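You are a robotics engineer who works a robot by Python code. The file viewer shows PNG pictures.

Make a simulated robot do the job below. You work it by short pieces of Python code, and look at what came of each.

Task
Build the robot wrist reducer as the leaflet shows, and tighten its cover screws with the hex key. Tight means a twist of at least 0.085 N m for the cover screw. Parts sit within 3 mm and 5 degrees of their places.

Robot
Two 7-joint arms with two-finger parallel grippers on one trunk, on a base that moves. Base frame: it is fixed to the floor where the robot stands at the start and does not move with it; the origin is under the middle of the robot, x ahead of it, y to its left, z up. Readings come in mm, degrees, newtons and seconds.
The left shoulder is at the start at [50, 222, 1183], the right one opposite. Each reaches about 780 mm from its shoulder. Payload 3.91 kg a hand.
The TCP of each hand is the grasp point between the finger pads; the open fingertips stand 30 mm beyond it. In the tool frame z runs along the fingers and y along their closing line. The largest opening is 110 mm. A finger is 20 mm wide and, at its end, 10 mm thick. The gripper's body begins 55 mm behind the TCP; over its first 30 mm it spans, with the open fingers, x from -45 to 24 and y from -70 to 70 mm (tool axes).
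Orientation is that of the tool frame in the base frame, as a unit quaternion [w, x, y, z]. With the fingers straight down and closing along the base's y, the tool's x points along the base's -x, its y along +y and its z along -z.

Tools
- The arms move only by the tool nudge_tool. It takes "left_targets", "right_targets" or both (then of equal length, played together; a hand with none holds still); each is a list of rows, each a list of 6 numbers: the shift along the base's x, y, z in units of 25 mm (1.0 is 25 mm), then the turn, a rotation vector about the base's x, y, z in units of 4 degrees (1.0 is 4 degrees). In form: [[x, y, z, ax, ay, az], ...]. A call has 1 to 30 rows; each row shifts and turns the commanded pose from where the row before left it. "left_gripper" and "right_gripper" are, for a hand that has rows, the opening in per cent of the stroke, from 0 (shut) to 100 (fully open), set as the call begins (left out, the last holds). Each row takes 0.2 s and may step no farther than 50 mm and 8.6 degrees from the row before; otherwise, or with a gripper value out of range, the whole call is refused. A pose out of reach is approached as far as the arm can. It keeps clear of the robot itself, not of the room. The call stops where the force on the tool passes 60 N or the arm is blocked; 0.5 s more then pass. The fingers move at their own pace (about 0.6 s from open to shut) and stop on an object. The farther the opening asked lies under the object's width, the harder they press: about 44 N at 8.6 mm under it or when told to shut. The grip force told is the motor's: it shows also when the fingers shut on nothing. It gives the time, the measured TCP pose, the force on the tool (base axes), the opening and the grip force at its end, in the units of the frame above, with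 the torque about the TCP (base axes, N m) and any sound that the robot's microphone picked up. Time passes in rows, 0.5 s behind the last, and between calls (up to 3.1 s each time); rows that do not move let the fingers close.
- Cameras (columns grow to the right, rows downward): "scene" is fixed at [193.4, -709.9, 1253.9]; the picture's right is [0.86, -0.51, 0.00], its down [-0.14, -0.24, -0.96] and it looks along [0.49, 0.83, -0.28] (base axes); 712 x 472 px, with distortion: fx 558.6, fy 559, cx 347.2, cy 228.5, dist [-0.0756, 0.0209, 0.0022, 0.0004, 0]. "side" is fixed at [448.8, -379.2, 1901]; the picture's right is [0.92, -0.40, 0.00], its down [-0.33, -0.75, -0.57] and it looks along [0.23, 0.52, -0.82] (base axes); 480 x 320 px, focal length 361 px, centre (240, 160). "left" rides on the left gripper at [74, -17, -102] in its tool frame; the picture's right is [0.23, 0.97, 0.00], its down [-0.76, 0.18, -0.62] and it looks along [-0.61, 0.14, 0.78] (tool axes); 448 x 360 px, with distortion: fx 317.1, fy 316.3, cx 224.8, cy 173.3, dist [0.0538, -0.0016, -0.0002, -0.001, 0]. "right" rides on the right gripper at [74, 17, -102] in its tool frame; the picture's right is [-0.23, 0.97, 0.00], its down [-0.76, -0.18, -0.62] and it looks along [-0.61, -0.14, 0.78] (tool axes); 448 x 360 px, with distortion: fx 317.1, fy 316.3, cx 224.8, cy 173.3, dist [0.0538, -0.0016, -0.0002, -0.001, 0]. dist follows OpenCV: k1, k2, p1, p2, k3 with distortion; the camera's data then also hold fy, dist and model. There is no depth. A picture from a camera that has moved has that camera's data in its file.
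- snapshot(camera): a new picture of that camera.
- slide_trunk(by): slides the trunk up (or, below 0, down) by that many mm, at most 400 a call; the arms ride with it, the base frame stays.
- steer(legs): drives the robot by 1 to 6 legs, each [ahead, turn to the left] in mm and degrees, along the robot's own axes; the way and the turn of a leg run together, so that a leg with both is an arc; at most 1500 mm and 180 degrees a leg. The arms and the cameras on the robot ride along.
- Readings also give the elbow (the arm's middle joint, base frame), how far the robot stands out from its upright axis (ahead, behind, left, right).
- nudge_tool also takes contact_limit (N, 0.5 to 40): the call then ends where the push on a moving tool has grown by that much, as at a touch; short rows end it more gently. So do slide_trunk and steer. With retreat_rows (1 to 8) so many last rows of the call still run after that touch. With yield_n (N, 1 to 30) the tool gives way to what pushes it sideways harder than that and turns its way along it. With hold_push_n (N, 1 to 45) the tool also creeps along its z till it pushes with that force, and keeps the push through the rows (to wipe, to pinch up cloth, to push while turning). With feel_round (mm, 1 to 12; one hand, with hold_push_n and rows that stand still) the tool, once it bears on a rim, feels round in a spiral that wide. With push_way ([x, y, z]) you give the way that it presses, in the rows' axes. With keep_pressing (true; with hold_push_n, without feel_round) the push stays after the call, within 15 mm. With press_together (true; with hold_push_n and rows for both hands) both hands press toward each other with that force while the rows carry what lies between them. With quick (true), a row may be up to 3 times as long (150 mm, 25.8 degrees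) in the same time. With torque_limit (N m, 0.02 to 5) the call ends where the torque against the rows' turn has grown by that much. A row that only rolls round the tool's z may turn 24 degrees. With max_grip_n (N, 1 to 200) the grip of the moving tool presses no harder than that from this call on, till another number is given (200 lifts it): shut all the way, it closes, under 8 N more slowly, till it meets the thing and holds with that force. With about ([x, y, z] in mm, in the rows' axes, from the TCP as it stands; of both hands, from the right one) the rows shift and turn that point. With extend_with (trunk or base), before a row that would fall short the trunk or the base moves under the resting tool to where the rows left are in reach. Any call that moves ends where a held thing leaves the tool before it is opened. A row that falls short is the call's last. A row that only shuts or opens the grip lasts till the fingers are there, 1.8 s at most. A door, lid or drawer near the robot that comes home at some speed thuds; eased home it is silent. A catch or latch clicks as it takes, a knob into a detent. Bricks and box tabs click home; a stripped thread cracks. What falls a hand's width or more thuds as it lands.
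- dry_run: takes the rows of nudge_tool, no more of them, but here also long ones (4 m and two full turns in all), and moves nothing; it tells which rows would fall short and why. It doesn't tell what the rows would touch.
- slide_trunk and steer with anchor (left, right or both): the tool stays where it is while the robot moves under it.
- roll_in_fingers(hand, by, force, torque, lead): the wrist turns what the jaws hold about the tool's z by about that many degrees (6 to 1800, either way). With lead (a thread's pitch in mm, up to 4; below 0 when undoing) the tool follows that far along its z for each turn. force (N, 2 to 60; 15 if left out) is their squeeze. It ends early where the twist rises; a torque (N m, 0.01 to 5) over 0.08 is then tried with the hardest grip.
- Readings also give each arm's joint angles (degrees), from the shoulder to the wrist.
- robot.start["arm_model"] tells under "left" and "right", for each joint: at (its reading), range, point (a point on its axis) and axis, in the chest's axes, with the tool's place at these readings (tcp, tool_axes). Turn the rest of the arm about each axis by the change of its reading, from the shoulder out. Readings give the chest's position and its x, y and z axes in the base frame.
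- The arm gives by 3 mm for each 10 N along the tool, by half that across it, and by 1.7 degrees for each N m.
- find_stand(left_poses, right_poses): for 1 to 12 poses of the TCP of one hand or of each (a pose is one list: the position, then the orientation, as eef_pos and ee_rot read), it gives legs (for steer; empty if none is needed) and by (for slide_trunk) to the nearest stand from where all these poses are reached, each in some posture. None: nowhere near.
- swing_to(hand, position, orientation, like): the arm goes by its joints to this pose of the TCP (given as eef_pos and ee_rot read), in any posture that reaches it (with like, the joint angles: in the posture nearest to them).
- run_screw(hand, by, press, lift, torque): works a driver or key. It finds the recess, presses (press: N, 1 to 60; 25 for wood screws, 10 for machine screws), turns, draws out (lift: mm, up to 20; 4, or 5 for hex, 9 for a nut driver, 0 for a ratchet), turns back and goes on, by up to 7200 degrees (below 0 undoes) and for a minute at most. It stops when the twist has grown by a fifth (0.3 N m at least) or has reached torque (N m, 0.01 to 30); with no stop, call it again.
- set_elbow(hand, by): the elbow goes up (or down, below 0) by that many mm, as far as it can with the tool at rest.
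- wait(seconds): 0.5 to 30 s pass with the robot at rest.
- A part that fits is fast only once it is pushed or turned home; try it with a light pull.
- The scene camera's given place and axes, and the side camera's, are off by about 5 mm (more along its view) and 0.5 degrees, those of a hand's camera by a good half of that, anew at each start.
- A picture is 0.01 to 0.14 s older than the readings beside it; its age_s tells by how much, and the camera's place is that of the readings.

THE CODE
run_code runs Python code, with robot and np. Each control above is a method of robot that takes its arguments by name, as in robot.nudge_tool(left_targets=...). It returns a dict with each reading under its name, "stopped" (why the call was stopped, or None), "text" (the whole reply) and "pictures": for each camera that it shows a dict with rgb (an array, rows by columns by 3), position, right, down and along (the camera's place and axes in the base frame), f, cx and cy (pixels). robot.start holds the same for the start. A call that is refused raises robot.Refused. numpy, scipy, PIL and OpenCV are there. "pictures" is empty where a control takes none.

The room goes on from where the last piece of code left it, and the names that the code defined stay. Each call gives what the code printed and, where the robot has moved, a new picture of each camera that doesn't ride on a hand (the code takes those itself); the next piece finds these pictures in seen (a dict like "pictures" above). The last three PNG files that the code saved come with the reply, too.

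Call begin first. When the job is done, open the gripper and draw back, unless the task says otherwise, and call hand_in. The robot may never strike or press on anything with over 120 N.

Request:
begin()

```text
The code runs in /workdir/runs/start0.
clock: 0.0
left_eef_pos: [273.2, 296.5, 1185.7]
left_ee_rot: [0.0, 0.001, 1.0, 0.0]
left_force: [0.5, -0.6, 0.6]
left_ft_torque: [-0.01, 0.0, -0.04]
left_grip_width: 110.1
left_grasp_force: 0.0
left_joint angles: [7.3, 121.0, 22.2, 125.4, -47.8, 93.5, -138.9]
left_elbow: [47.0, 473.4, 1345.8]
right_eef_pos: [404.1, -12.6, 1220.6]
right_ee_rot: [0.0, 0.0, 1.0, 0.0]
right_force: [-0.7, 0.3, 0.0]
right_ft_torque: [-0.03, 0.01, -0.01]
right_grip_width: 110.2
right_grasp_force: 0.0
right_joint angles: [109.2, 11.1, -70.9, 81.5, -73.1, 114.4, -102.8]
right_elbow: [324.2, -263.3, 1284.7]
trunk travel left (down, up): [-425.0, 57.0]
robot x, y, heading: [4.3, -0.1, 0.0]
stands out: [448.0, 293.0, 548.0, 328.0]
chest position: [-0.3, -0.1, 1184.0]
chest axes: [[1.0, 0.0, 0.0], [0.0, 1.0, 0.0], [0.0, 0.0, 1.0]]
at 0 s; pictures: scene, side
```

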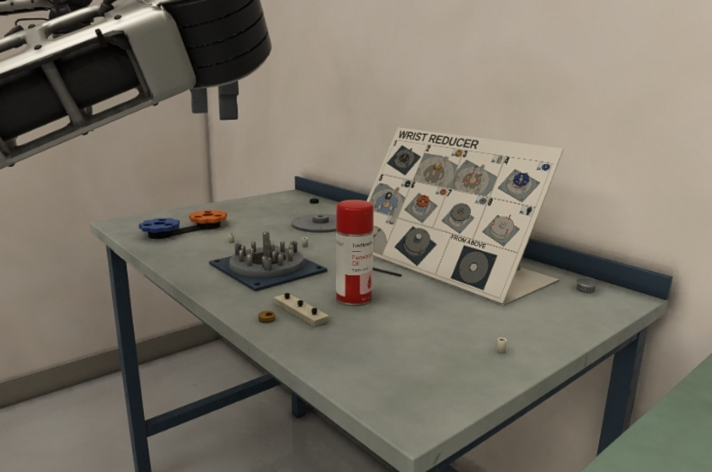

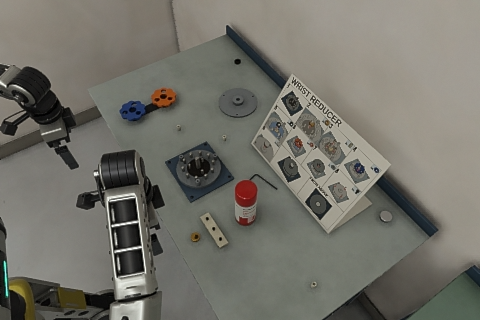

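```python
import numpy as np, cv2, os, json
from PIL import Image
s=robot.start
print(s.keys())
for k,v in s.items():
    if k not in('pictures','text'): print(k,v)
for k,p in s['pictures'].items():
    print(k,{a:(b if a!='rgb' else b.shape) for a,b in p.items()})
r=robot.snapshot(camera='right')
print(r.keys()); print(r['text'])
for k,p in r['pictures'].items():
    print(k,{a:(b if a!='rgb' else b.shape) for a,b in p.items()})
Image.fromarray(r['pictures']['right']['rgb']).resize((896,720),Image.LANCZOS).save('r.png')
r=robot.snapshot(camera='left')
Image.fromarray(r['pictures']['left']['rgb']).resize((896,720),Image.LANCZOS).save('l.png')
im=Image.fromarray(s['pictures']['scene']['rgb']).crop((340,110,600,320)).resize((1300,1050),Image.LANCZOS); im.save('s.png')
print(os.getcwd(), os.listdir('.'))
```

```text
dict_keys(['stopped', 'text', 'clock', 'left_eef_pos', 'left_ee_rot', 'left_force', 'left_ft_torque', 'left_grip_width', 'left_grasp_force', 'left_joint angles', 'left_elbow', 'right_eef_pos', 'right_ee_rot', 'right_force', 'right_ft_torque', 'right_grip_width', 'right_grasp_force', 'right_joint angles', 'right_elbow', 'trunk travel left (down, up)', 'robot x, y, heading', 'stands out', 'chest position', 'chest axes', 'pictures', 'arm_model'])
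stopped None
clock 0.0
left_eef_pos [273.2, 296.5, 1185.7]
left_ee_rot [0.0, 0.001, 1.0, 0.0]
left_force [0.5, -0.6, 0.6]
left_ft_torque [-0.01, 0.0, -0.04]
left_grip_width 110.1
left_grasp_force 0.0
left_joint angles [7.3, 121.0, 22.2, 125.4, -47.8, 93.5, -138.9]
left_elbow [47.0, 473.4, 1345.8]
right_eef_pos [404.1, -12.6, 1220.6]
right_ee_rot [0.0, 0.0, 1.0, 0.0]
right_force [-0.7, 0.3, 0.0]
right_ft_torque [-0.03, 0.01, -0.01]
right_grip_width 110.2
right_grasp_force 0.0
right_joint angles [109.2, 11.1, -70.9, 81.5, -73.1, 114.4, -102.8]
right_elbow [324.2, -263.3, 1284.7]
trunk travel left (down, up) [-425.0, 57.0]
robot x, y, heading [4.3, -0.1, 0.0]
stands out [448.0, 293.0, 548.0, 328.0]
chest position [-0.3, -0.1, 1184.0]
chest axes [[1.0, 0.0, 0.0], [0.0, 1.0, 0.0], [0.0, 0.0, 1.0]]
arm_model {'left': {'at': [7.35, 121.04, 22.19, 125.45, -47.76, 93.49, -138.95], 'range': [[-66.0, 170.0], [-23.0, 147.0], [-147.0, 147.0], [2.0, 144.0], [-164.0, 164.0], [-115.0, 115.0], [-172.0, 172.0]], 'point': [[50.0, 157.8, 0.0], [50.0, 222.2, 0.0], [44.1, 298.7, 45.7], [47.9, 473.3, 161.0], [126.4, 424.6, 180.0], [273.8, 296.3, 192.1], [273.8, 296.3, 137.1]], 'axis': [[0.0, -1.0, 0.0], [0.9918, 0.0, 0.1279], [0.066, -0.8568, -0.5113], [0.476, 0.4774, -0.7386], [-0.7527, 0.6555, -0.0614], [0.6567, 0.7541, 0.0005], [-0.0007, -0.0001, 1.0]], 'slides': [False, False, False, False, False, False, False], 'tcp': [273.9, 296.3, 2.1], 'tool_axes': [[-1.0, 0.0, -0.0007], [0.0, 1.0, 0.0001], [0.0007, 0.0001, -1.0]]}, 'right': {'at': [109.17, 11.12, -70.89, 81.49, -73.14, 114.35, -102.76], 'range': [[-66.0, 170.0], [-23.0, 147.0], [-147.0, 147.0], [2.0, 144.0], [-164.0, 164.0], [-115.0, 115.0], [-172.0, 172.0]], 'point': [[50.0, -157.8, 0.0], [50.0, -222.2, 0.0], [132.7, -239.5, 28.8], [327.1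, -261.1, 103.3], [363.8, -185.8, 146.6], [403.2, -11.8, 227.4], [403.1, -11.7, 172.4]], 'axis': [[0.0, -1.0, 0.0], [0.3283, 0.0, -0.9446], [0.9268, -0.1928, 0.3222], [-0.3699, -0.3212, 0.8718], [0.201, 0.8884, 0.4126], [-0.9754, 0.2206, 0.0002], [-0.0002, 0.0004, -1.0]], 'slides': [False, False, False, False, False, False, False], 'tcp': [403.1, -11.7, 37.4], 'tool_axes': [[-1.0, -0.0003, 0.0002], [-0.0003, 1.0, 0.0004], [-0.0002, 0.0004, -1.0]]}}
scene {'position': array([ 193.4, -709.9, 1253.9]), 'right': array([ 0.862 , -0.5069,  0.    ]), 'down': array([-0.1437, -0.2444, -0.959 ]), 'along': array([ 0.4861,  0.8267, -0.2835]), 'f': 558.6, 'cx': 347.2, 'cy': 228.5, 'fy': 559.0, 'dist': array([-0.0756,  0.0209,  0.0022,  0.0004,  0.    ]), 'model': 'radial', 'age_s': 0.031, 'rgb': (472, 712, 3)}
right {'position': array([ 330.2,    3.4, 1323.4]), 'right': array([2.260e-01, 9.741e-01, 5.000e-04]), 'down': array([ 0.7615, -0.177 ,  0.6236]), 'along': array([ 0.6076, -0.1405, -0.7817]), 'f': 317.1, 'cx': 224.8, 'cy': 173.3, 'fy': 316.3, 'dist': array([ 0.0538, -0.0016, -0.0002, -0.001 ,  0.    ]), 'model': 'radial', 'age_s': 0.03, 'rgb': (360, 448, 3)}
left {'position': array([ 199.1,  278.7, 1289.9]), 'right': array([-2.270e-01,  9.738e-01, -5.000e-04]), 'down': array([0.7613, 0.1777, 0.6236]), 'along': array([ 0.6074,  0.1412, -0.7818]), 'f': 317.1, 'cx': 224.8, 'cy': 173.3, 'fy': 316.3, 'dist': array([ 0.0538, -0.0016, -0.0002, -0.001 ,  0.    ]), 'model': 'radial', 'age_s': 0.032, 'rgb': (360, 448, 3)}
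side {'position': array([ 448.8, -379.2, 1901. ]), 'right': array([ 0.9177, -0.3972,  0.    ]), 'down': array([-0.3264, -0.7541, -0.5698]), 'along': array([ 0.2264,  0.523 , -0.8218]), 'f': 360.6, 'cx': 240.0, 'cy': 160.0, 'age_s': 0.023, 'rgb': (320, 480, 3)}
dict_keys(['stopped', 'text', 'taken', 'pictures'])
taken
right {'position': array([ 330.2,    3.4, 1323.4]), 'right': array([2.260e-01, 9.741e-01, 5.000e-04]), 'down': array([ 0.7615, -0.177 ,  0.6236]), 'along': array([ 0.6076, -0.1405, -0.7817]), 'f': 317.1, 'cx': 224.8, 'cy': 173.3, 'fy': 316.3, 'dist': array([ 0.0538, -0.0016, -0.0002, -0.001 ,  0.    ]), 'model': 'radial', 'age_s': 0.03, 'rgb': (360, 448, 3)}
/workdir/runs/start0 ['now.json', '.link', 'r.png', '.new', '.mark', 's.png', '.shown', 'l.png', 'printed.txt', 'pics']
at 0 s; pictures: r.png, l.png, s.png
```

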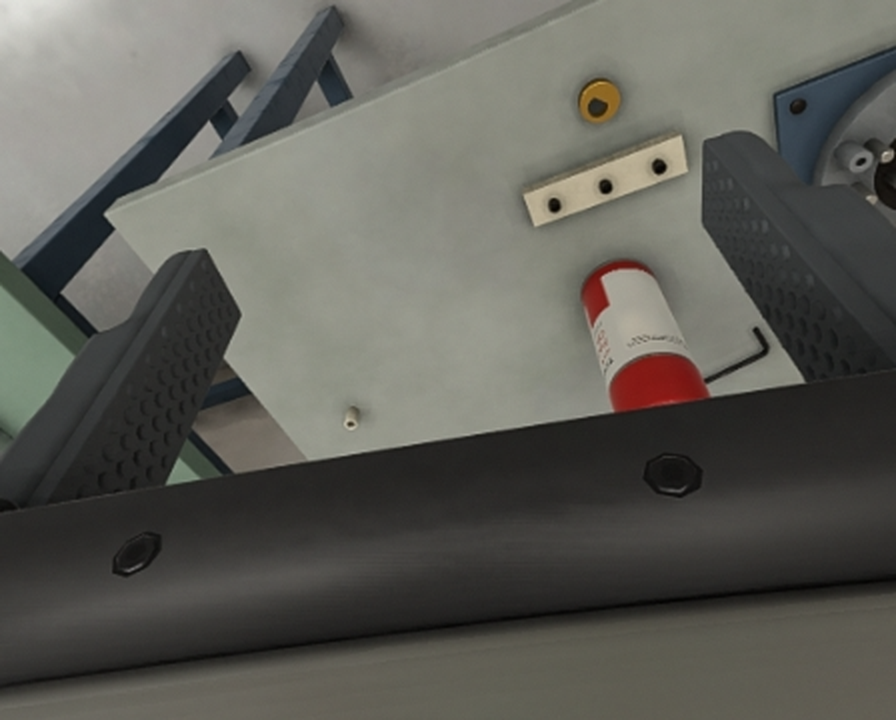

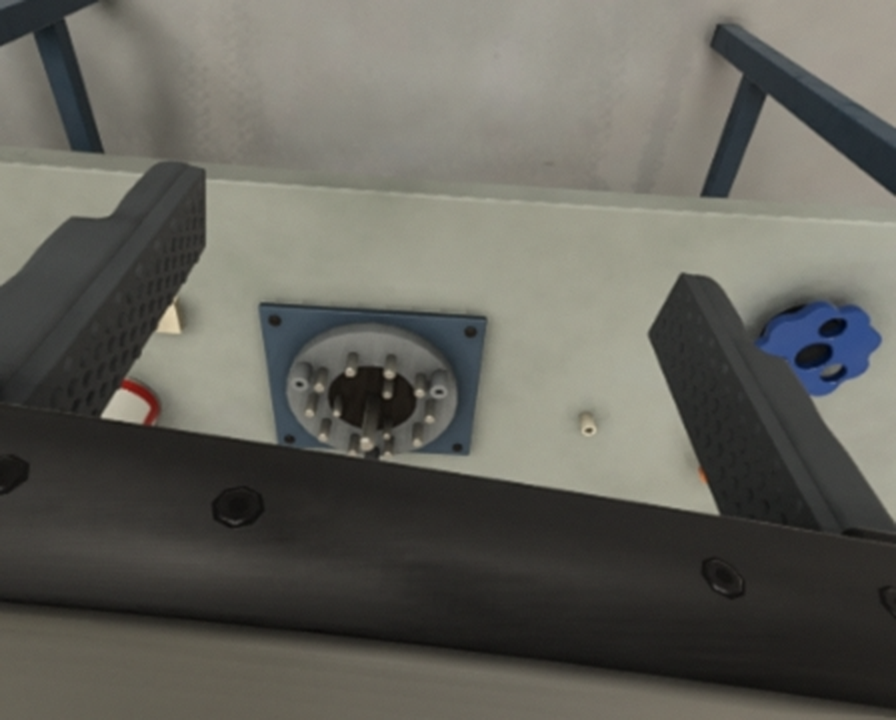

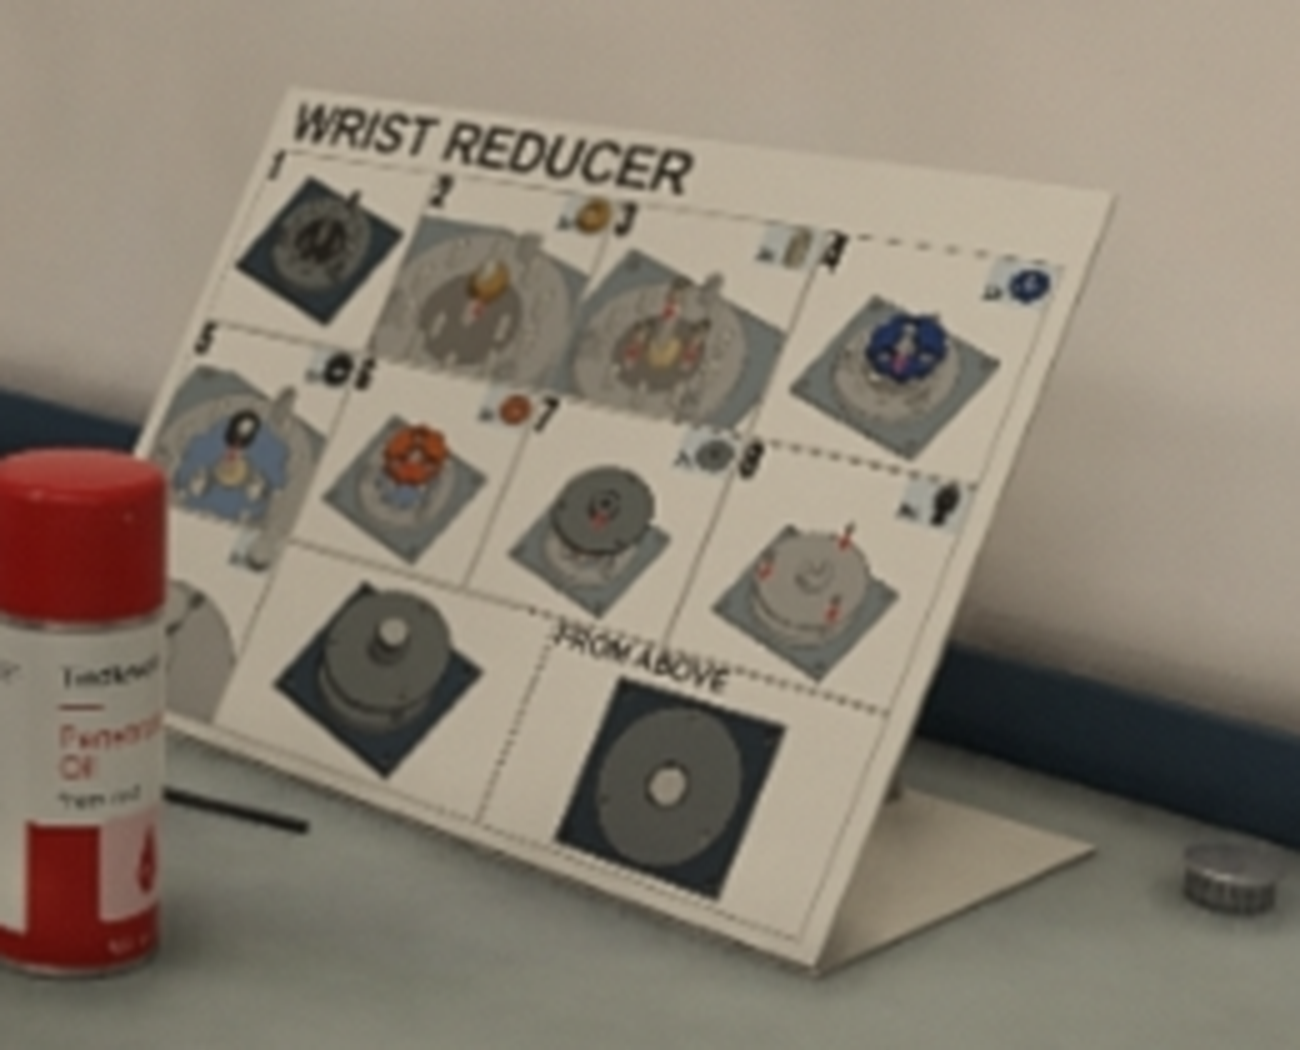

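```python
from scipy.spatial.transform import Rotation as Rot
from scipy.optimize import least_squares
import time, pickle
np.set_printoptions(precision=2,suppress=True,linewidth=150)
def Kd(p):
    K=np.array([[p['f'],0,p['cx']],[0,p.get('fy',p['f']),p['cy']],[0,0,1.]]); d=np.array(p.get('dist',np.zeros(5)),float); return K,d
def Rc(p): return np.array([p['right'],p['down'],p['along']],float)
def ray(p,uv):
    K,d=Kd(p); n=cv2.undistortPoints(np.array(uv,float).reshape(-1,1,2),K,d).reshape(-1,2)
    v=np.c_[n,np.ones(len(n))]@Rc(p); v/=np.linalg.norm(v,axis=1)[:,None]
    return v if np.ndim(uv)>1 else v[0]
def proj(p,X):
    K,d=Kd(p); X=np.array(X,float); c=(X.reshape(-1,3)-p['position'])@Rc(p).T
    uv=cv2.projectPoints(c,np.zeros(3),np.zeros(3),K,d)[0].reshape(-1,2)
    return uv if X.ndim>1 else uv[0]
def onz(p,uv,z):
    v=ray(p,uv); t=(z-p['position'][2])/v[...,2]; return p['position']+v*np.expand_dims(t,-1)
def tri(obs):
    A=np.zeros((3,3));b=np.zeros(3)
    for p,uv in obs:
        v=ray(p,uv);M=np.eye(3)-np.outer(v,v);A+=M;b+=M@p['position']
    X=np.linalg.solve(A,b)
    return X,[np.round(proj(p,X)-uv,1) for p,uv in obs]
def q2R(q): return Rot.from_quat([q[1],q[2],q[3],q[0]]).as_matrix()
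def R2q(R):
    q=Rot.from_matrix(R).as_quat(); return [q[3],q[0],q[1],q[2]]
def crop(p,box,sc,name,rot=False):
    im=Image.fromarray(p['rgb']).crop(box); im=im.resize((int(im.width*sc),int(im.height*sc)),Image.BICUBIC)
    if rot: im=im.rotate(180)
    im.save(name)
P0=s['pictures']
crop(P0['scene'],(120,180,420,340),4,'a.png')
crop(P0['side'],(100,40,420,310),4,'b.png')
print('cam',tri([(P0['scene'],(266,315)),(P0['side'],(195.5,237)),(P0['right'],(299.5,50))]))
print('bush',tri([(P0['scene'],(501,340)),(P0['side'],(313.5,284)),(P0['right'],(175.5,212))]))
print('bush2',tri([(P0['scene'],(231.5,236)),(P0['side'],(179,127)),(P0['left'],(294,214))]))
print('corner',tri([(P0['scene'],(414,458)),(P0['right'],(53,105))]))
for nm,a,b in [('leafTL',(398,127),(291,73)),('leafTR',(563,148),(390,164)),('leafBR',(503,304),(328,233)),('knob',(586,283),(385.5,215)),('blackcam',(314,200),(237,61)),('cover',(319,216),(238,99)),('blue',(159,223),(133,110)),('orange',(208,215),(164,97)),('can',(354,204),(246,190)),('shaft',(266,233),(198,158)),('bush3',(305,240),(224,136))]:
    print(nm,tri([(P0['scene'],a),(P0['side'],b)]))
```

```text
cam (array([497.56,  73.13, 861.61]), [array([-1.6,  0.3]), array([ 0.3, -0. ]), array([-0.1,  1.3])])
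bush (array([ 754.31, -195.91,  871.64]), [array([-0.4, -1. ]), array([0.5, 0.3]), array([ 0.3, -0.7])])
bush2 (array([588.37, 502.45, 869.77]), [array([-1.4, -0.9]), array([ 1.2, -0. ]), array([-0.1, -1.3])])
corner (array([ 502.17, -318.83,  851.76]), [array([-2.9,  1.9]), array([0.2, 2.3])])
leafTL (array([ 954.45,  363.52, 1113.34]), [array([-2.8, -0.2]), array([2. , 0.4])])
leafTR (array([1027.93,  -48.77, 1111.44]), [array([-2.3,  0.1]), array([1.5, 0.4])])
leafBR (array([880.99, -74.61, 851.3 ]), [array([-1.4, -0.1]), array([0.8, 0.2])])
knob (array([1078.67,  -96.44,  857.21]), [array([-1.4,  0. ]), array([0.8, 0.2])])
blackcam (array([937.95, 767.85, 856.76]), [array([-2.1, -0.2]), array([1.5, 0.2])])
cover (array([843.59, 546.51, 870.7 ]), [array([-1. , -0.1]), array([0.6, 0.1])])
blue (array([451.33, 636.48, 887.08]), [array([-1.5, -0.3]), array([1. , 0.1])])
orange (array([579.25, 657.91, 884.44]), [array([-1.7, -0.3]), array([1.1, 0.1])])
can (array([ 666.51,   76.25, 1026.03]), [array([-1.3, -0.1]), array([0.8, 0.1])])
shaft (array([595.43, 301.94, 926.73]), [array([-1.3, -0.2]), array([0.8, 0.1])])
bush3 (array([727.27, 399.58, 864.1 ]), [array([-2.1, -0.2]), array([1.3, 0.2])])
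at 0 s; pictures: a.png, b.png
```

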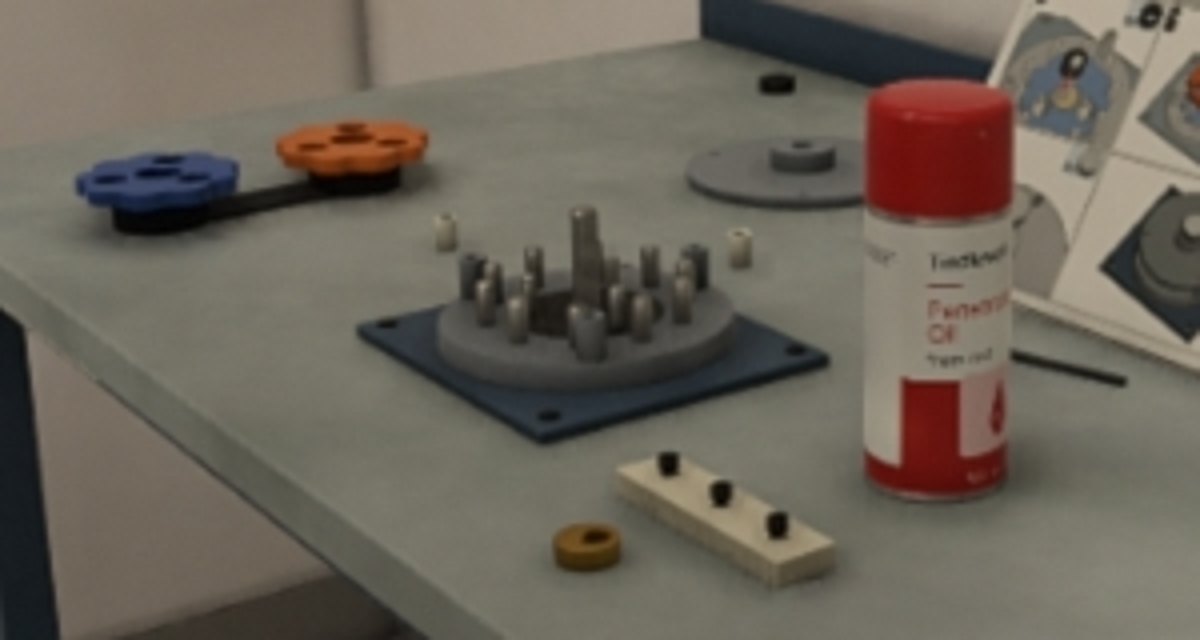

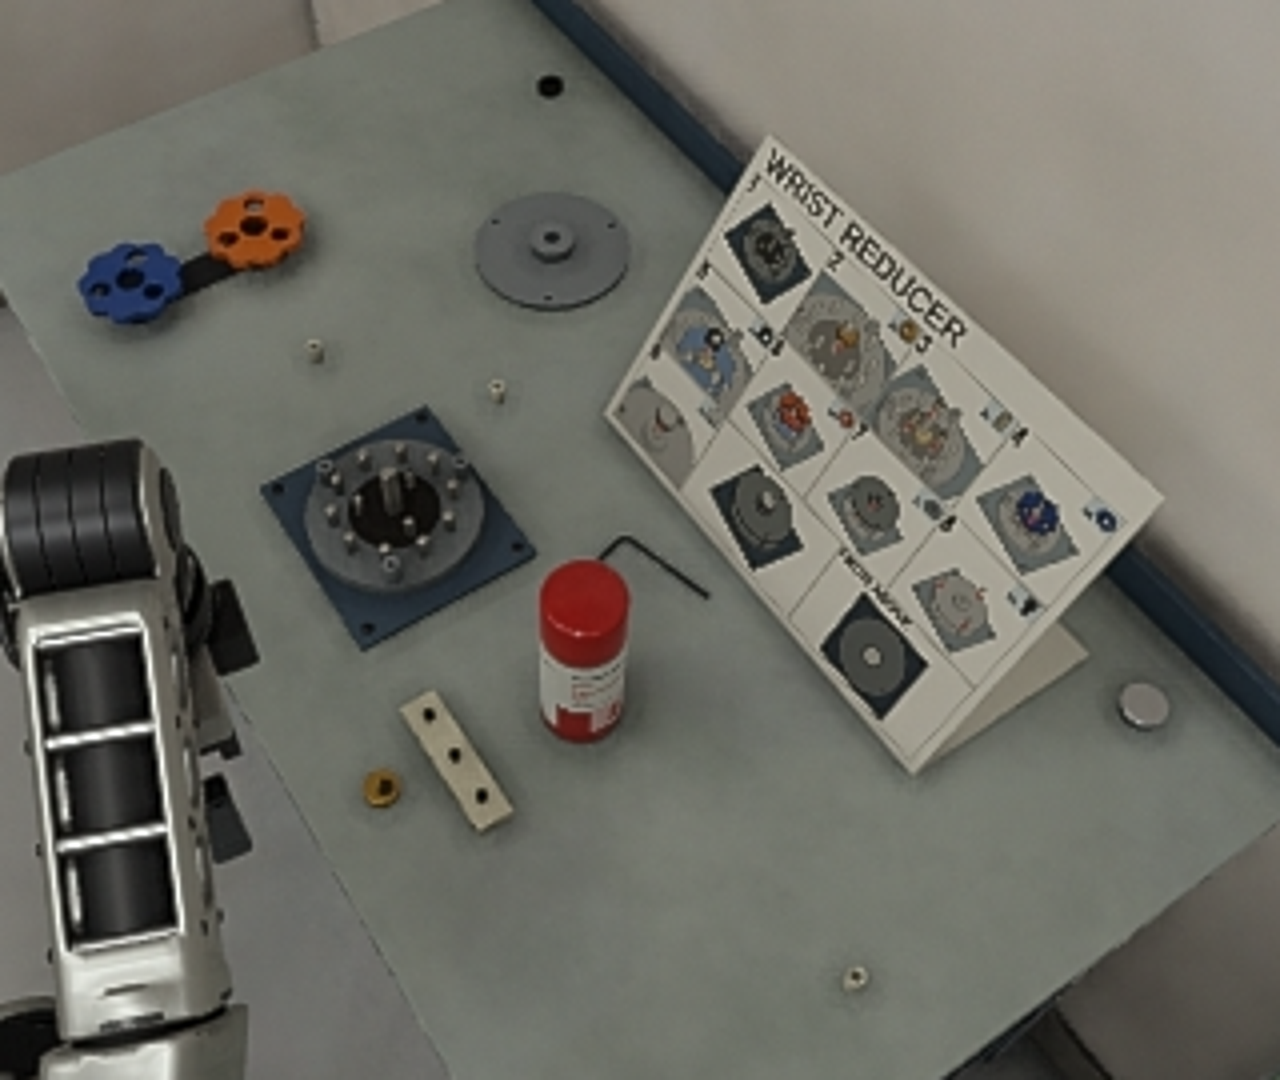

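```python
st=dict(s)
def upd(r):
    global st
    for k,v in r.items():
        if k not in('pictures',): st[k]=v
    return r
def pos(h): return np.array(st[h+'_eef_pos'],float)
def rot(h): return q2R(st[h+'_ee_rot'])
def brief(h,r=None):
    R=rot(h)
    print(h,'t',st['clock'],'p',pos(h),'z',R[:,2].round(3).tolist(),'yaw %.1f'%np.degrees(np.arctan2(-R[0,1],R[1,1])),'F',st[h+'_force'],'T',st[h+'_ft_torque'],'w',st[h+'_grip_width'],'g',st[h+'_grasp_force'],'stop',st.get('stopped'))
R0=np.array([[-1,0,0],[0,1,0],[0,0,-1.]])
def Rz(a): return Rot.from_euler('z',a,degrees=True).as_matrix()
def Ry(a): return Rot.from_euler('y',a,degrees=True).as_matrix()
def Rx(a): return Rot.from_euler('x',a,degrees=True).as_matrix()
def ori(yaw=0,tilt=0,roll=0):
    # tilt>0 : fingers point ahead (away from the camera side)
    return Rz(yaw)@Ry(-tilt)@Rx(roll)@R0
def mkrows(dp,dr,step=35,astep=7,n=None):
    if n is None: n=max(1,int(np.ceil(max(np.linalg.norm(dp)/step,np.linalg.norm(dr)/astep))))
    return [list(np.r_[np.array(dp)/n/25,np.array(dr)/n/4]) for i in range(n)]
def delta(h,p=None,R=None):
    dp=np.zeros(3) if p is None else np.array(p,float)-pos(h)
    dr=np.zeros(3) if R is None else Rot.from_matrix(R@rot(h).T).as_rotvec(degrees=True)
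    return dp,dr
def nud(h,rows,grip=None,**kw):
    a={h+'_targets':[[float(x) for x in r] for r in rows]}
    if grip is not None: a[h+'_gripper']=float(grip)
    a.update(kw); return upd(robot.nudge_tool(**a))
def go(h,p=None,R=None,grip=None,step=35,astep=7,quiet=False,**kw):
    dp,dr=delta(h,p,R); rows=mkrows(dp,dr,step,astep)
    for i in range(0,len(rows),30):
        r=nud(h,rows[i:i+30],grip,**kw)
        if r['stopped']: break
    if not quiet: brief(h)
    return r
def dry(h,p=None,R=None):
    dp,dr=delta(h,p,R); rows=mkrows(dp,dr)
    r=robot.dry_run(**{h+'_targets':[[float(x) for x in r] for r in rows[:30]]}); return r['text']
pics={}
def snap(cam,name=None,sc=2,show=True,rot180=None):
    p=robot.snapshot(camera=cam)['pictures'][cam]
    if cam in('left','right'): p['tcp']=pos(cam); p['R']=rot(cam); p['cam']=cam
    if name:
        pics[name]=p
        if show:
            im=Image.fromarray(p['rgb']); im=im.resize((int(im.width*sc),int(im.height*sc)),Image.BICUBIC)
            if rot180: im=im.rotate(180)
            im.save(name+'.png')
    return p
print(dry('left',[273,296,1186],ori(0,-40)))
r=go('left',[273,296,1186],ori(0,-40)); print(r['text'])
snap('left','l1');
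```

```text
every row is in reach
left t 1.6 p [ 274.7  295.2 1184.5] z [-0.646, 0.001, -0.763] yaw -0.1 F [0.3, 0.4, 0.2] T [-0.01, 0.02, 0.0] w 110.1 g 0.0 stop None
clock: 1.6
left_eef_pos: [274.7, 295.2, 1184.5]
left_ee_rot: [-0.344, 0.001, 0.939, 0.0]
left_force: [0.3, 0.4, 0.2]
left_ft_torque: [-0.01, 0.02, 0.0]
left_grip_width: 110.1
left_grasp_force: 0.0
left_joint angles: [-20.3, 135.9, 24.8, 106.2, -29.0, 111.9, -148.6]
left_elbow: [144.6, 424.4, 1381.8]
right_eef_pos: [404.6, -12.6, 1220.4]
right_ee_rot: [0.0, 0.0, 1.0, 0.0]
right_force: [-0.2, 0.2, 1.0]
right_ft_torque: [0.01, -0.01, -0.03]
right_grip_width: 110.2
right_grasp_force: 0.0
right_joint angles: [109.2, 11.1, -70.9, 81.5, -73.2, 114.4, -102.8]
right_elbow: [324.2, -263.3, 1284.7]
left joints allow a turn about the tool's z of: [30.0, -330.0]
trunk travel left (down, up): [-425.0, 57.0]
robot x, y, heading: [4.3, -0.1, 0.0]
stands out: [455.0, 293.0, 498.0, 328.0]
chest position: [0.1, -0.1, 1184.0]
chest axes: [[1.0, 0.0, -0.0005], [0.0, 1.0, 0.0], [0.0005, 0.0, 1.0]]
at 2 s; pictures: scene, side, l1.png
```

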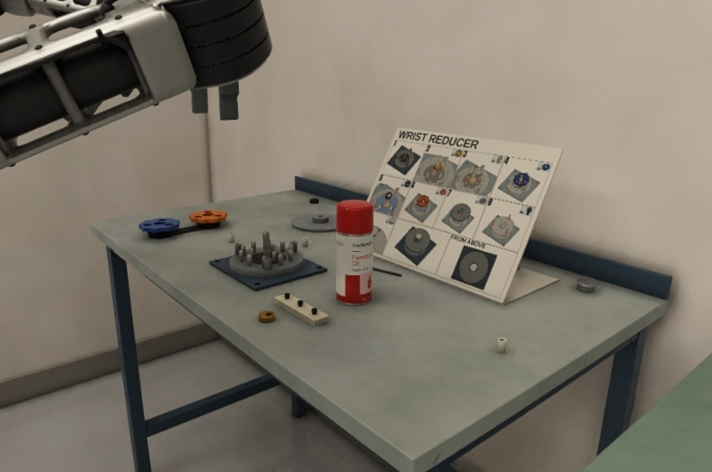

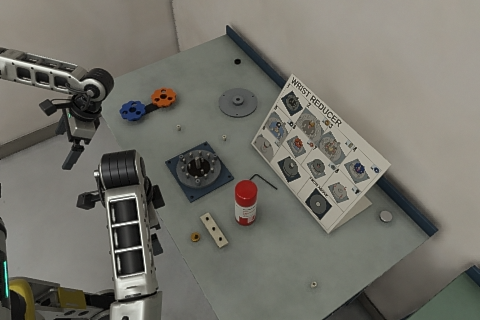

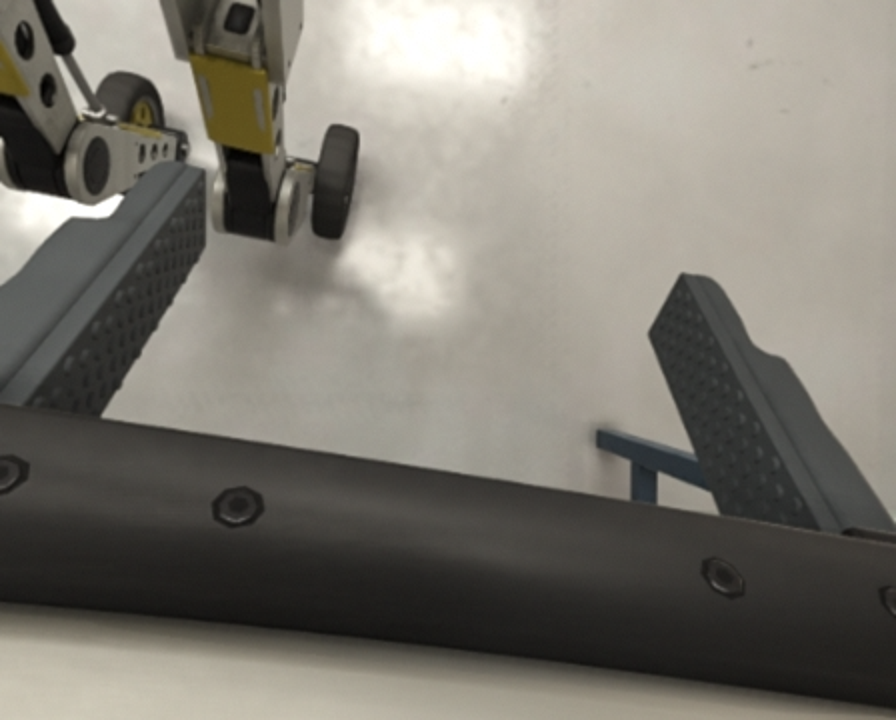

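```python
def P(p,R): return [float(x) for x in list(p)+list(R2q(R))]
for nm,h,p in [('knob','right',(1078,-96,880)),('blackcam','left',(938,768,880)),('housing','left',(595,302,900))]:
    for tilt in (0,30,45):
        r=robot.find_stand(**{h+'_poses':[P(p,ori(10,tilt))]})
        print(nm,tilt,r['text'].replace('\n',' | '))
p=pics['l1']
for z in (100,300,400): print('knee',onz(p,(130,118),z))
for z in (600,700,800): print('thigh',onz(p,(115,28),z))
print('wheel',onz(p,(168,92),100), 'leg',onz(p,(300,220),0))
for a in [(414,458),(90,225),(294,189),(668,300)]: print(onz(P0['scene'],a,850))
for a in [(89,89),(226,36),(430,238),(213,310)]: print(onz(P0['side'],a,850))
```

```text
knob 0 legs: None | by: None
knob 30 legs: [[225.0, 0.0], [0.0, 60.0]] | by: -100.0
knob 45 legs: [[0.0, -18.4], [237.2, 0.0], [0.0, 78.4]] | by: -100.0
blackcam 0 legs: [[0.0, 66.4], [1309.8, 0.0], [0.0, -156.4]] | by: 0.0
blackcam 30 legs: [[0.0, 74.1], [546.0, 0.0], [0.0, -134.1]] | by: -100.0
blackcam 45 legs: [[0.0, 74.1], [546.0, 0.0], [0.0, -134.1]] | by: -100.0
housing 0 legs: [[150.0, 0.0]] | by: 0.0
housing 30 legs: [] | by: 0.0
housing 45 legs: [] | by: 0.0
knee [ 94.9   67.61 100.  ]
knee [126.13 102.45 300.  ]
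knee [141.74 119.87 400.  ]
thigh [-10.2   91.95 600.  ]
thigh [ 31.14 118.19 700.  ]
thigh [ 72.49 144.42 800.  ]
wheel [-29.93 184.91 100.  ] leg [369.6  822.59   0.  ]
[ 507.97 -316.3   850.  ]
[315.44 844.28 850.  ]
[969.05 961.76 850.  ]
[1157.07 -218.51  850.  ]
[310.14 861.67 850.  ]
[957.64 960.42 850.  ]
[1159.81 -211.72  850.  ]
[ 470.55 -141.91  850.  ]
at 2 s; pictures: scene, side
```

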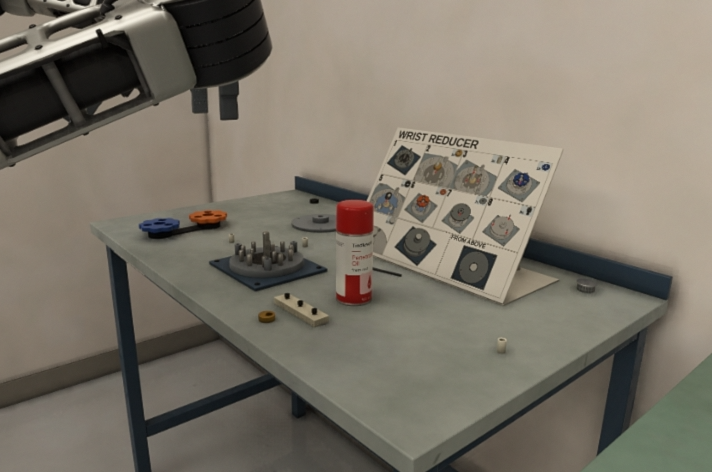

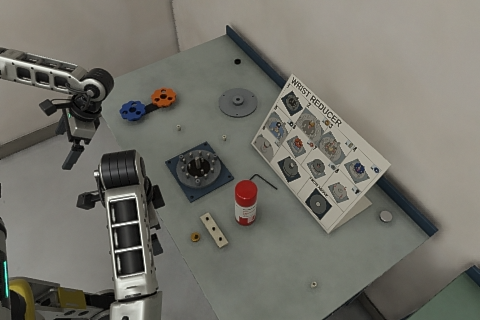

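```python
go('left',[300,296,1200],ori(0,0))
r=upd(robot.steer(legs=[[0,25],[160,0],[0,-15.7]])); print(r['text'])
```

```text
left t 3.2 p [ 298.8  296.2 1201.9] z [0.008, -0.006, -1.0] yaw -0.0 F [-0.7, 0.1, 0.3] T [-0.02, 0.0, 0.01] w 110.1 g 0.0 stop None
clock: 7.1
left_eef_pos: [384.8, 414.0, 1201.1]
left_ee_rot: [0.003, -0.091, 0.996, 0.0]
left_force: [1.0, 0.7, -0.2]
left_ft_torque: [0.02, 0.03, 0.0]
left_grip_width: 110.1
left_grasp_force: 0.2
left_joint angles: [1.9, 125.4, 25.4, 119.0, -46.5, 92.6, -142.1]
left_elbow: [122.2, 530.8, 1362.8]
right_eef_pos: [544.6, 131.9, 1221.4]
right_ee_rot: [0.0, -0.091, 0.996, 0.0]
right_force: [0.2, -0.1, 0.7]
right_ft_torque: [-0.01, -0.02, 0.0]
right_grip_width: 110.2
right_grasp_force: 0.0
right_joint angles: [109.2, 11.2, -70.9, 81.5, -73.1, 114.4, -102.8]
right_elbow: [515.3, -126.6, 1284.7]
trunk travel left (down, up): [-425.0, 57.0]
robot x, y, heading: [144.6, 74.0, 10.3]
stands out: [448.0, 293.0, 535.0, 329.0]
chest position: [145.1, 70.6, 1184.6]
chest axes: [[0.9836, 0.1806, -0.0001], [-0.1806, 0.9836, 0.0002], [0.0001, -0.0002, 1.0]]
at 7 s; pictures: scene, side
```

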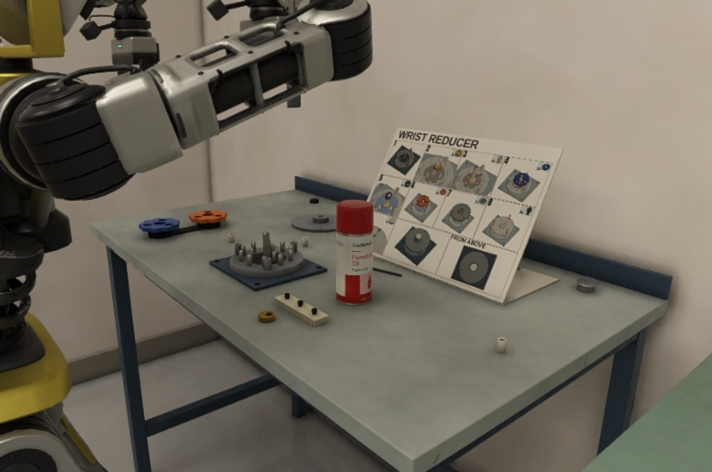

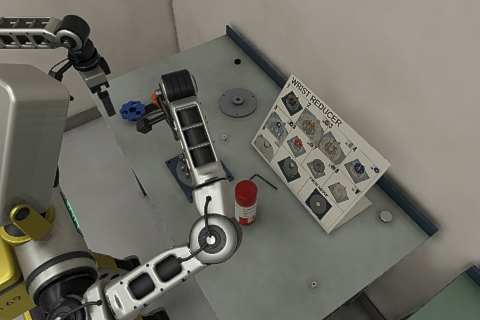

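```python
CAM={}
for h in('left','right'):
    p=P0[h]; Rt=q2R(s[h+'_ee_rot']); t=np.array(s[h+'_eef_pos'])
    CAM[h]=dict(t=np.array([74,-17 if h=='left' else 17,-102.]),R=Rc(p)@Rt)
    print(h,(p['position']-t)@Rt,CAM[h]['R'].round(3))
def campose(h,tcp,R):
    p={k:P0[h][k] for k in('f','fy','cx','cy','dist')}
    p['position']=np.array(tcp)+R@CAM[h]['t']; M=CAM[h]['R']@R.T
    p['right'],p['down'],p['along']=M; return p
def viewpos(h,X,R,dist,uv=(228,105)):
    p=campose(h,np.zeros(3),R); v=ray(p,uv); return np.array(X)-v*dist-p['position']
R=ori(10,25); t=viewpos('right',(918,144,990),R,290); print(t,campose('right',t,R)['position'])
print(dry('right',t,R))
```

```text
left [  74.06  -17.95 -104.2 ] [[ 0.23  0.97  0.  ]
 [-0.76  0.18 -0.62]
 [-0.61  0.14  0.78]]
right [  73.9   16.  -102.8] [[-0.23  0.97 -0.  ]
 [-0.76 -0.18 -0.62]
 [-0.61 -0.14  0.78]]
[ 804.    133.27 1110.76] [ 692.55  130.88 1171.93]
every row is in reach
at 7 s; pictures: scene, side
```

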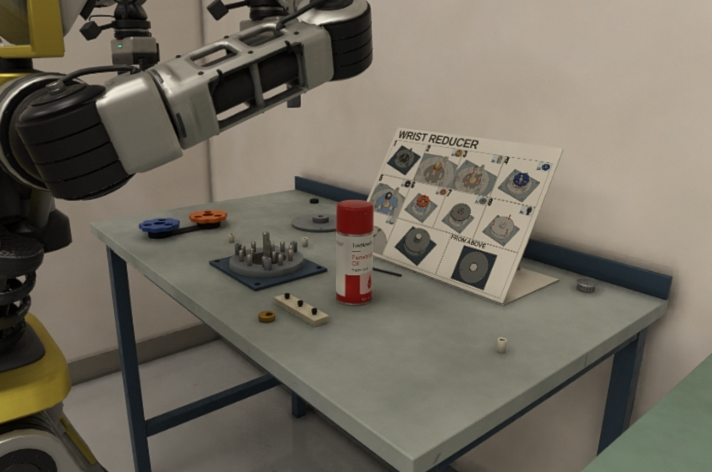

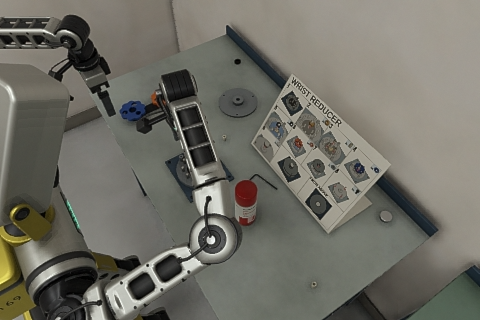

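```python
go('right',[780,133,1180],R)
go('right',t,R)
p=snap('right','leaf0',sc=3,rot180=True); print((p['position']-p['tcp'])@p['R'], st['right_elbow'])
```

```text
right t 9.0 p [ 779.4  132.1 1180.1] z [0.417, 0.072, -0.906] yaw 10.0 F [-0.3, 0.3, 0.8] T [0.01, -0.01, 0.0] w 110.2 g 0.1 stop None
right t 10.1 p [ 803.7  133.9 1109.8] z [0.417, 0.073, -0.906] yaw 9.9 F [0.0, 0.6, -0.5] T [0.01, 0.04, 0.01] w 110.2 g 0.1 stop None
[  74.27   16.23 -103.44] [520.1, -82.4, 1242.4]
at 10 s; pictures: scene, side, leaf0.png
```

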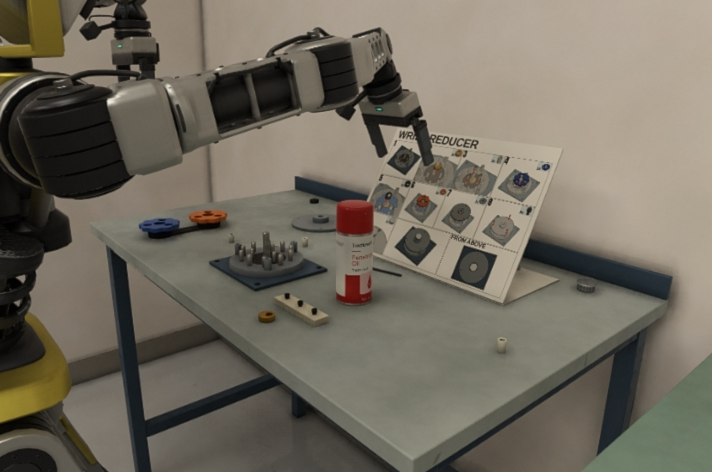

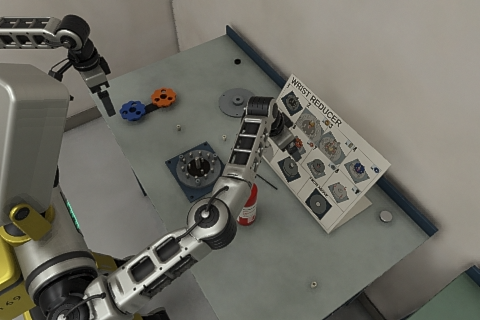

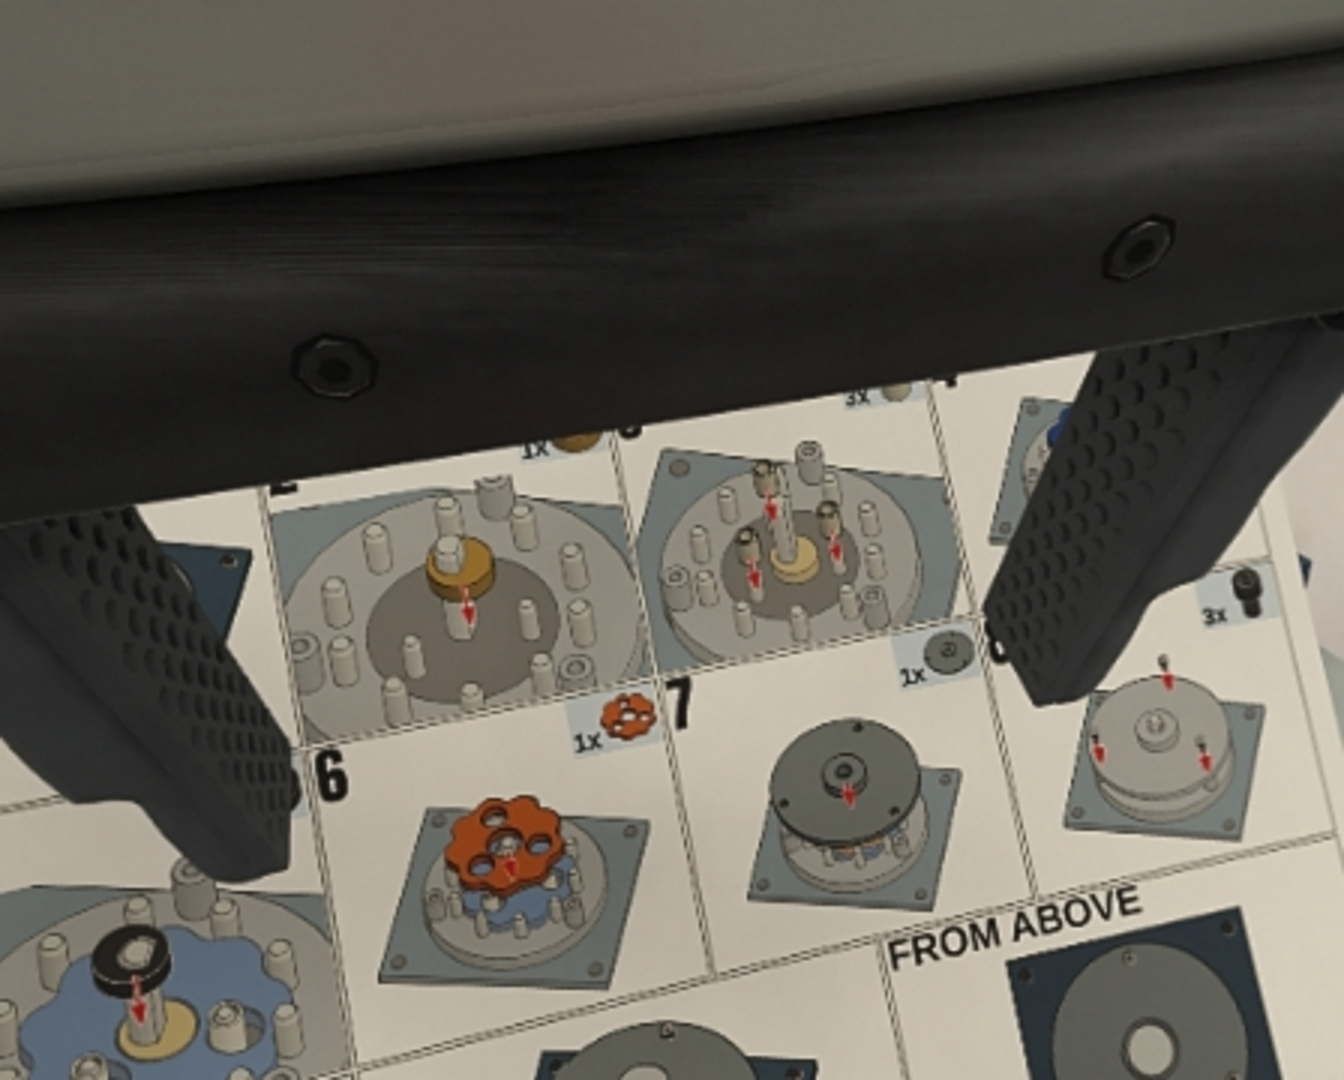

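```python
TL=np.array([954,363,1113.]);TR=np.array([1028,-49,1111.]);BR=np.array([881,-75,851.])
eu=(TR-TL);W=np.linalg.norm(eu);eu/=W;ev=(BR-TR);Hh=np.linalg.norm(ev);ev/=Hh;nl=np.cross(ev,eu);print(W,Hh,nl)
def LP(u,v): return TL+eu*u*W+ev*v*Hh
def warp(p,o,ex,ey,xr,yr,res):
    xs=np.arange(xr[0],xr[1],1/res);ys=np.arange(yr[0],yr[1],1/res)
    X=o+xs[None,:,None]*ex+ys[:,None,None]*ey
    c=(X-p['position'])@Rc(p).T; K,d=Kd(p)
    x=c[...,0]/c[...,2];y=c[...,1]/c[...,2];r2=x*x+y*y;k=1+d[0]*r2+d[1]*r2*r2
    u=K[0,0]*(x*k+2*d[2]*x*y+d[3]*(r2+2*x*x))+K[0,2];v=K[1,1]*(y*k+d[2]*(r2+2*y*y)+2*d[3]*x*y)+K[1,2]
    return cv2.remap(p['rgb'],u.astype(np.float32),v.astype(np.float32),cv2.INTER_CUBIC)
def leafview(h,u,v,name,tilt=30,dist=205,yaw=10):
    R=ori(yaw,tilt);t=viewpos(h,LP(u,v),R,dist)
    tips=[t+R@np.array([x,y,30]) for x in(-10,10) for y in(-65,65)]
    print('clear',min((q-TL)@nl for q in tips),'cam',campose(h,t,R)['position'])
    d=dry(h,t,R)
    if 'every' not in d: print(d); return
    go(h,t,R); p=snap(h,name,show=False)
    Image.fromarray(warp(p,LP(u,v),eu,ev,(-85,85),(-65,65),6)).save(name+'.png')
leafview('right',0.62,0.26,'pan3')
leafview('right',0.86,0.26,'pan4')
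leafview('right',0.86,0.54,'pan8',tilt=20)
```

```text
418.5976588563295 299.80827206733306 [-0.85 -0.16  0.5 ]
clear 46.94217296135751 cam [ 791.84   89.69 1158.46]
right hand would fall short: row 2, 3, 4 (row 2: joint 4 at its end (1 is at the shoulder); short by 11.0 mm and 0.0 degrees; no clear posture reaches the last pose from here; it does with the base 100.0 mm ahead and 0.0 to the left; with extend_with the robot looks for a place from which the rows are in reach)
clear 46.942172961357514 cam [ 809.6    -9.19 1157.98]
right hand would fall short: row 4, 5, 6 (row 4: the arm is stretched; short by 17.0 mm and 0.0 degrees; no clear posture reaches the last pose from here; it does with the base 100.0 mm ahead and 0.0 to the left; it does with the tool turned by [5.0, -30.0, 0.0] degrees about the base axes; with extend_with the robot looks for a place from which the rows are in reach)
clear 42.53214535258488 cam [ 790.52  -12.58 1112.82]
right hand would fall short: row 5, 6 (row 5: joint 4, 7 at its end (1 is at the shoulder); short by 33.0 mm and 1.0 degrees; no clear posture reaches the last pose from here; it does with the base 100.0 mm ahead and 0.0 to the left; it does with the tool turned by [5.0, -30.0, 0.0] degrees about the base axes; with extend_with the robot looks for a place from which the rows are in reach)
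at 10 s; pictures: scene, side
```

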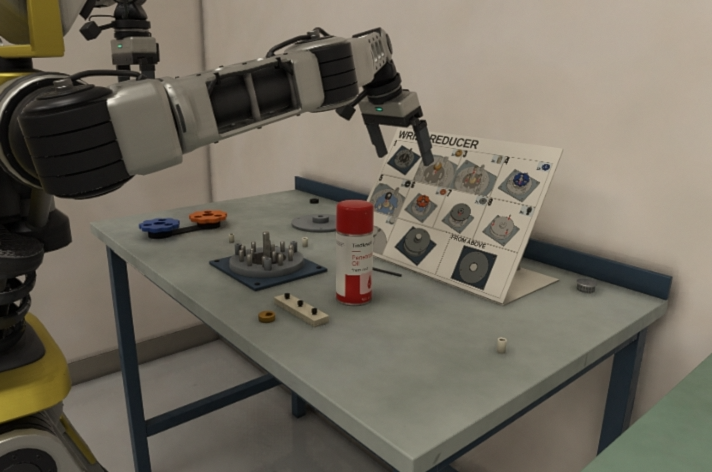

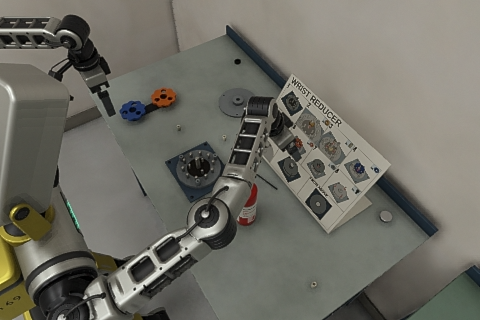

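```python
leafview('right',0.62,0.26,'pan3',tilt=45,dist=215)
leafview('right',0.86,0.26,'pan4',tilt=48,dist=215)
leafview('right',0.84,0.54,'pan8',tilt=38,dist=215)
```

```text
clear 60.61056694805258 cam [ 758.96   84.81 1114.03]
right t 11.1 p [ 883.8   87.4 1095.5] z [0.693, 0.123, -0.71] yaw 10.1 F [0.0, -0.5, 0.1] T [-0.01, -0.01, 0.03] w 110.2 g 0.1 stop None
clear 60.86343572975339 cam [ 773.39  -14.66 1102.86]
right t 12.1 p [ 901.2   -9.5 1087.7] z [0.733, 0.13, -0.668] yaw 10.2 F [0.0, -0.3, 0.1] T [0.04, 0.03, 0.08] w 110.2 g 0.0 stop None
clear 59.372840900573365 cam [ 743.95  -11.37 1064.93]
right t 12.9 p [ 864.8   -3.5 1030. ] z [0.609, 0.109, -0.786] yaw 9.8 F [0.5, -0.1, -0.1] T [-0.01, 0.0, 0.02] w 110.2 g 0.0 stop None
at 13 s; pictures: scene, side, pan3.png, pan4.png, pan8.png
```

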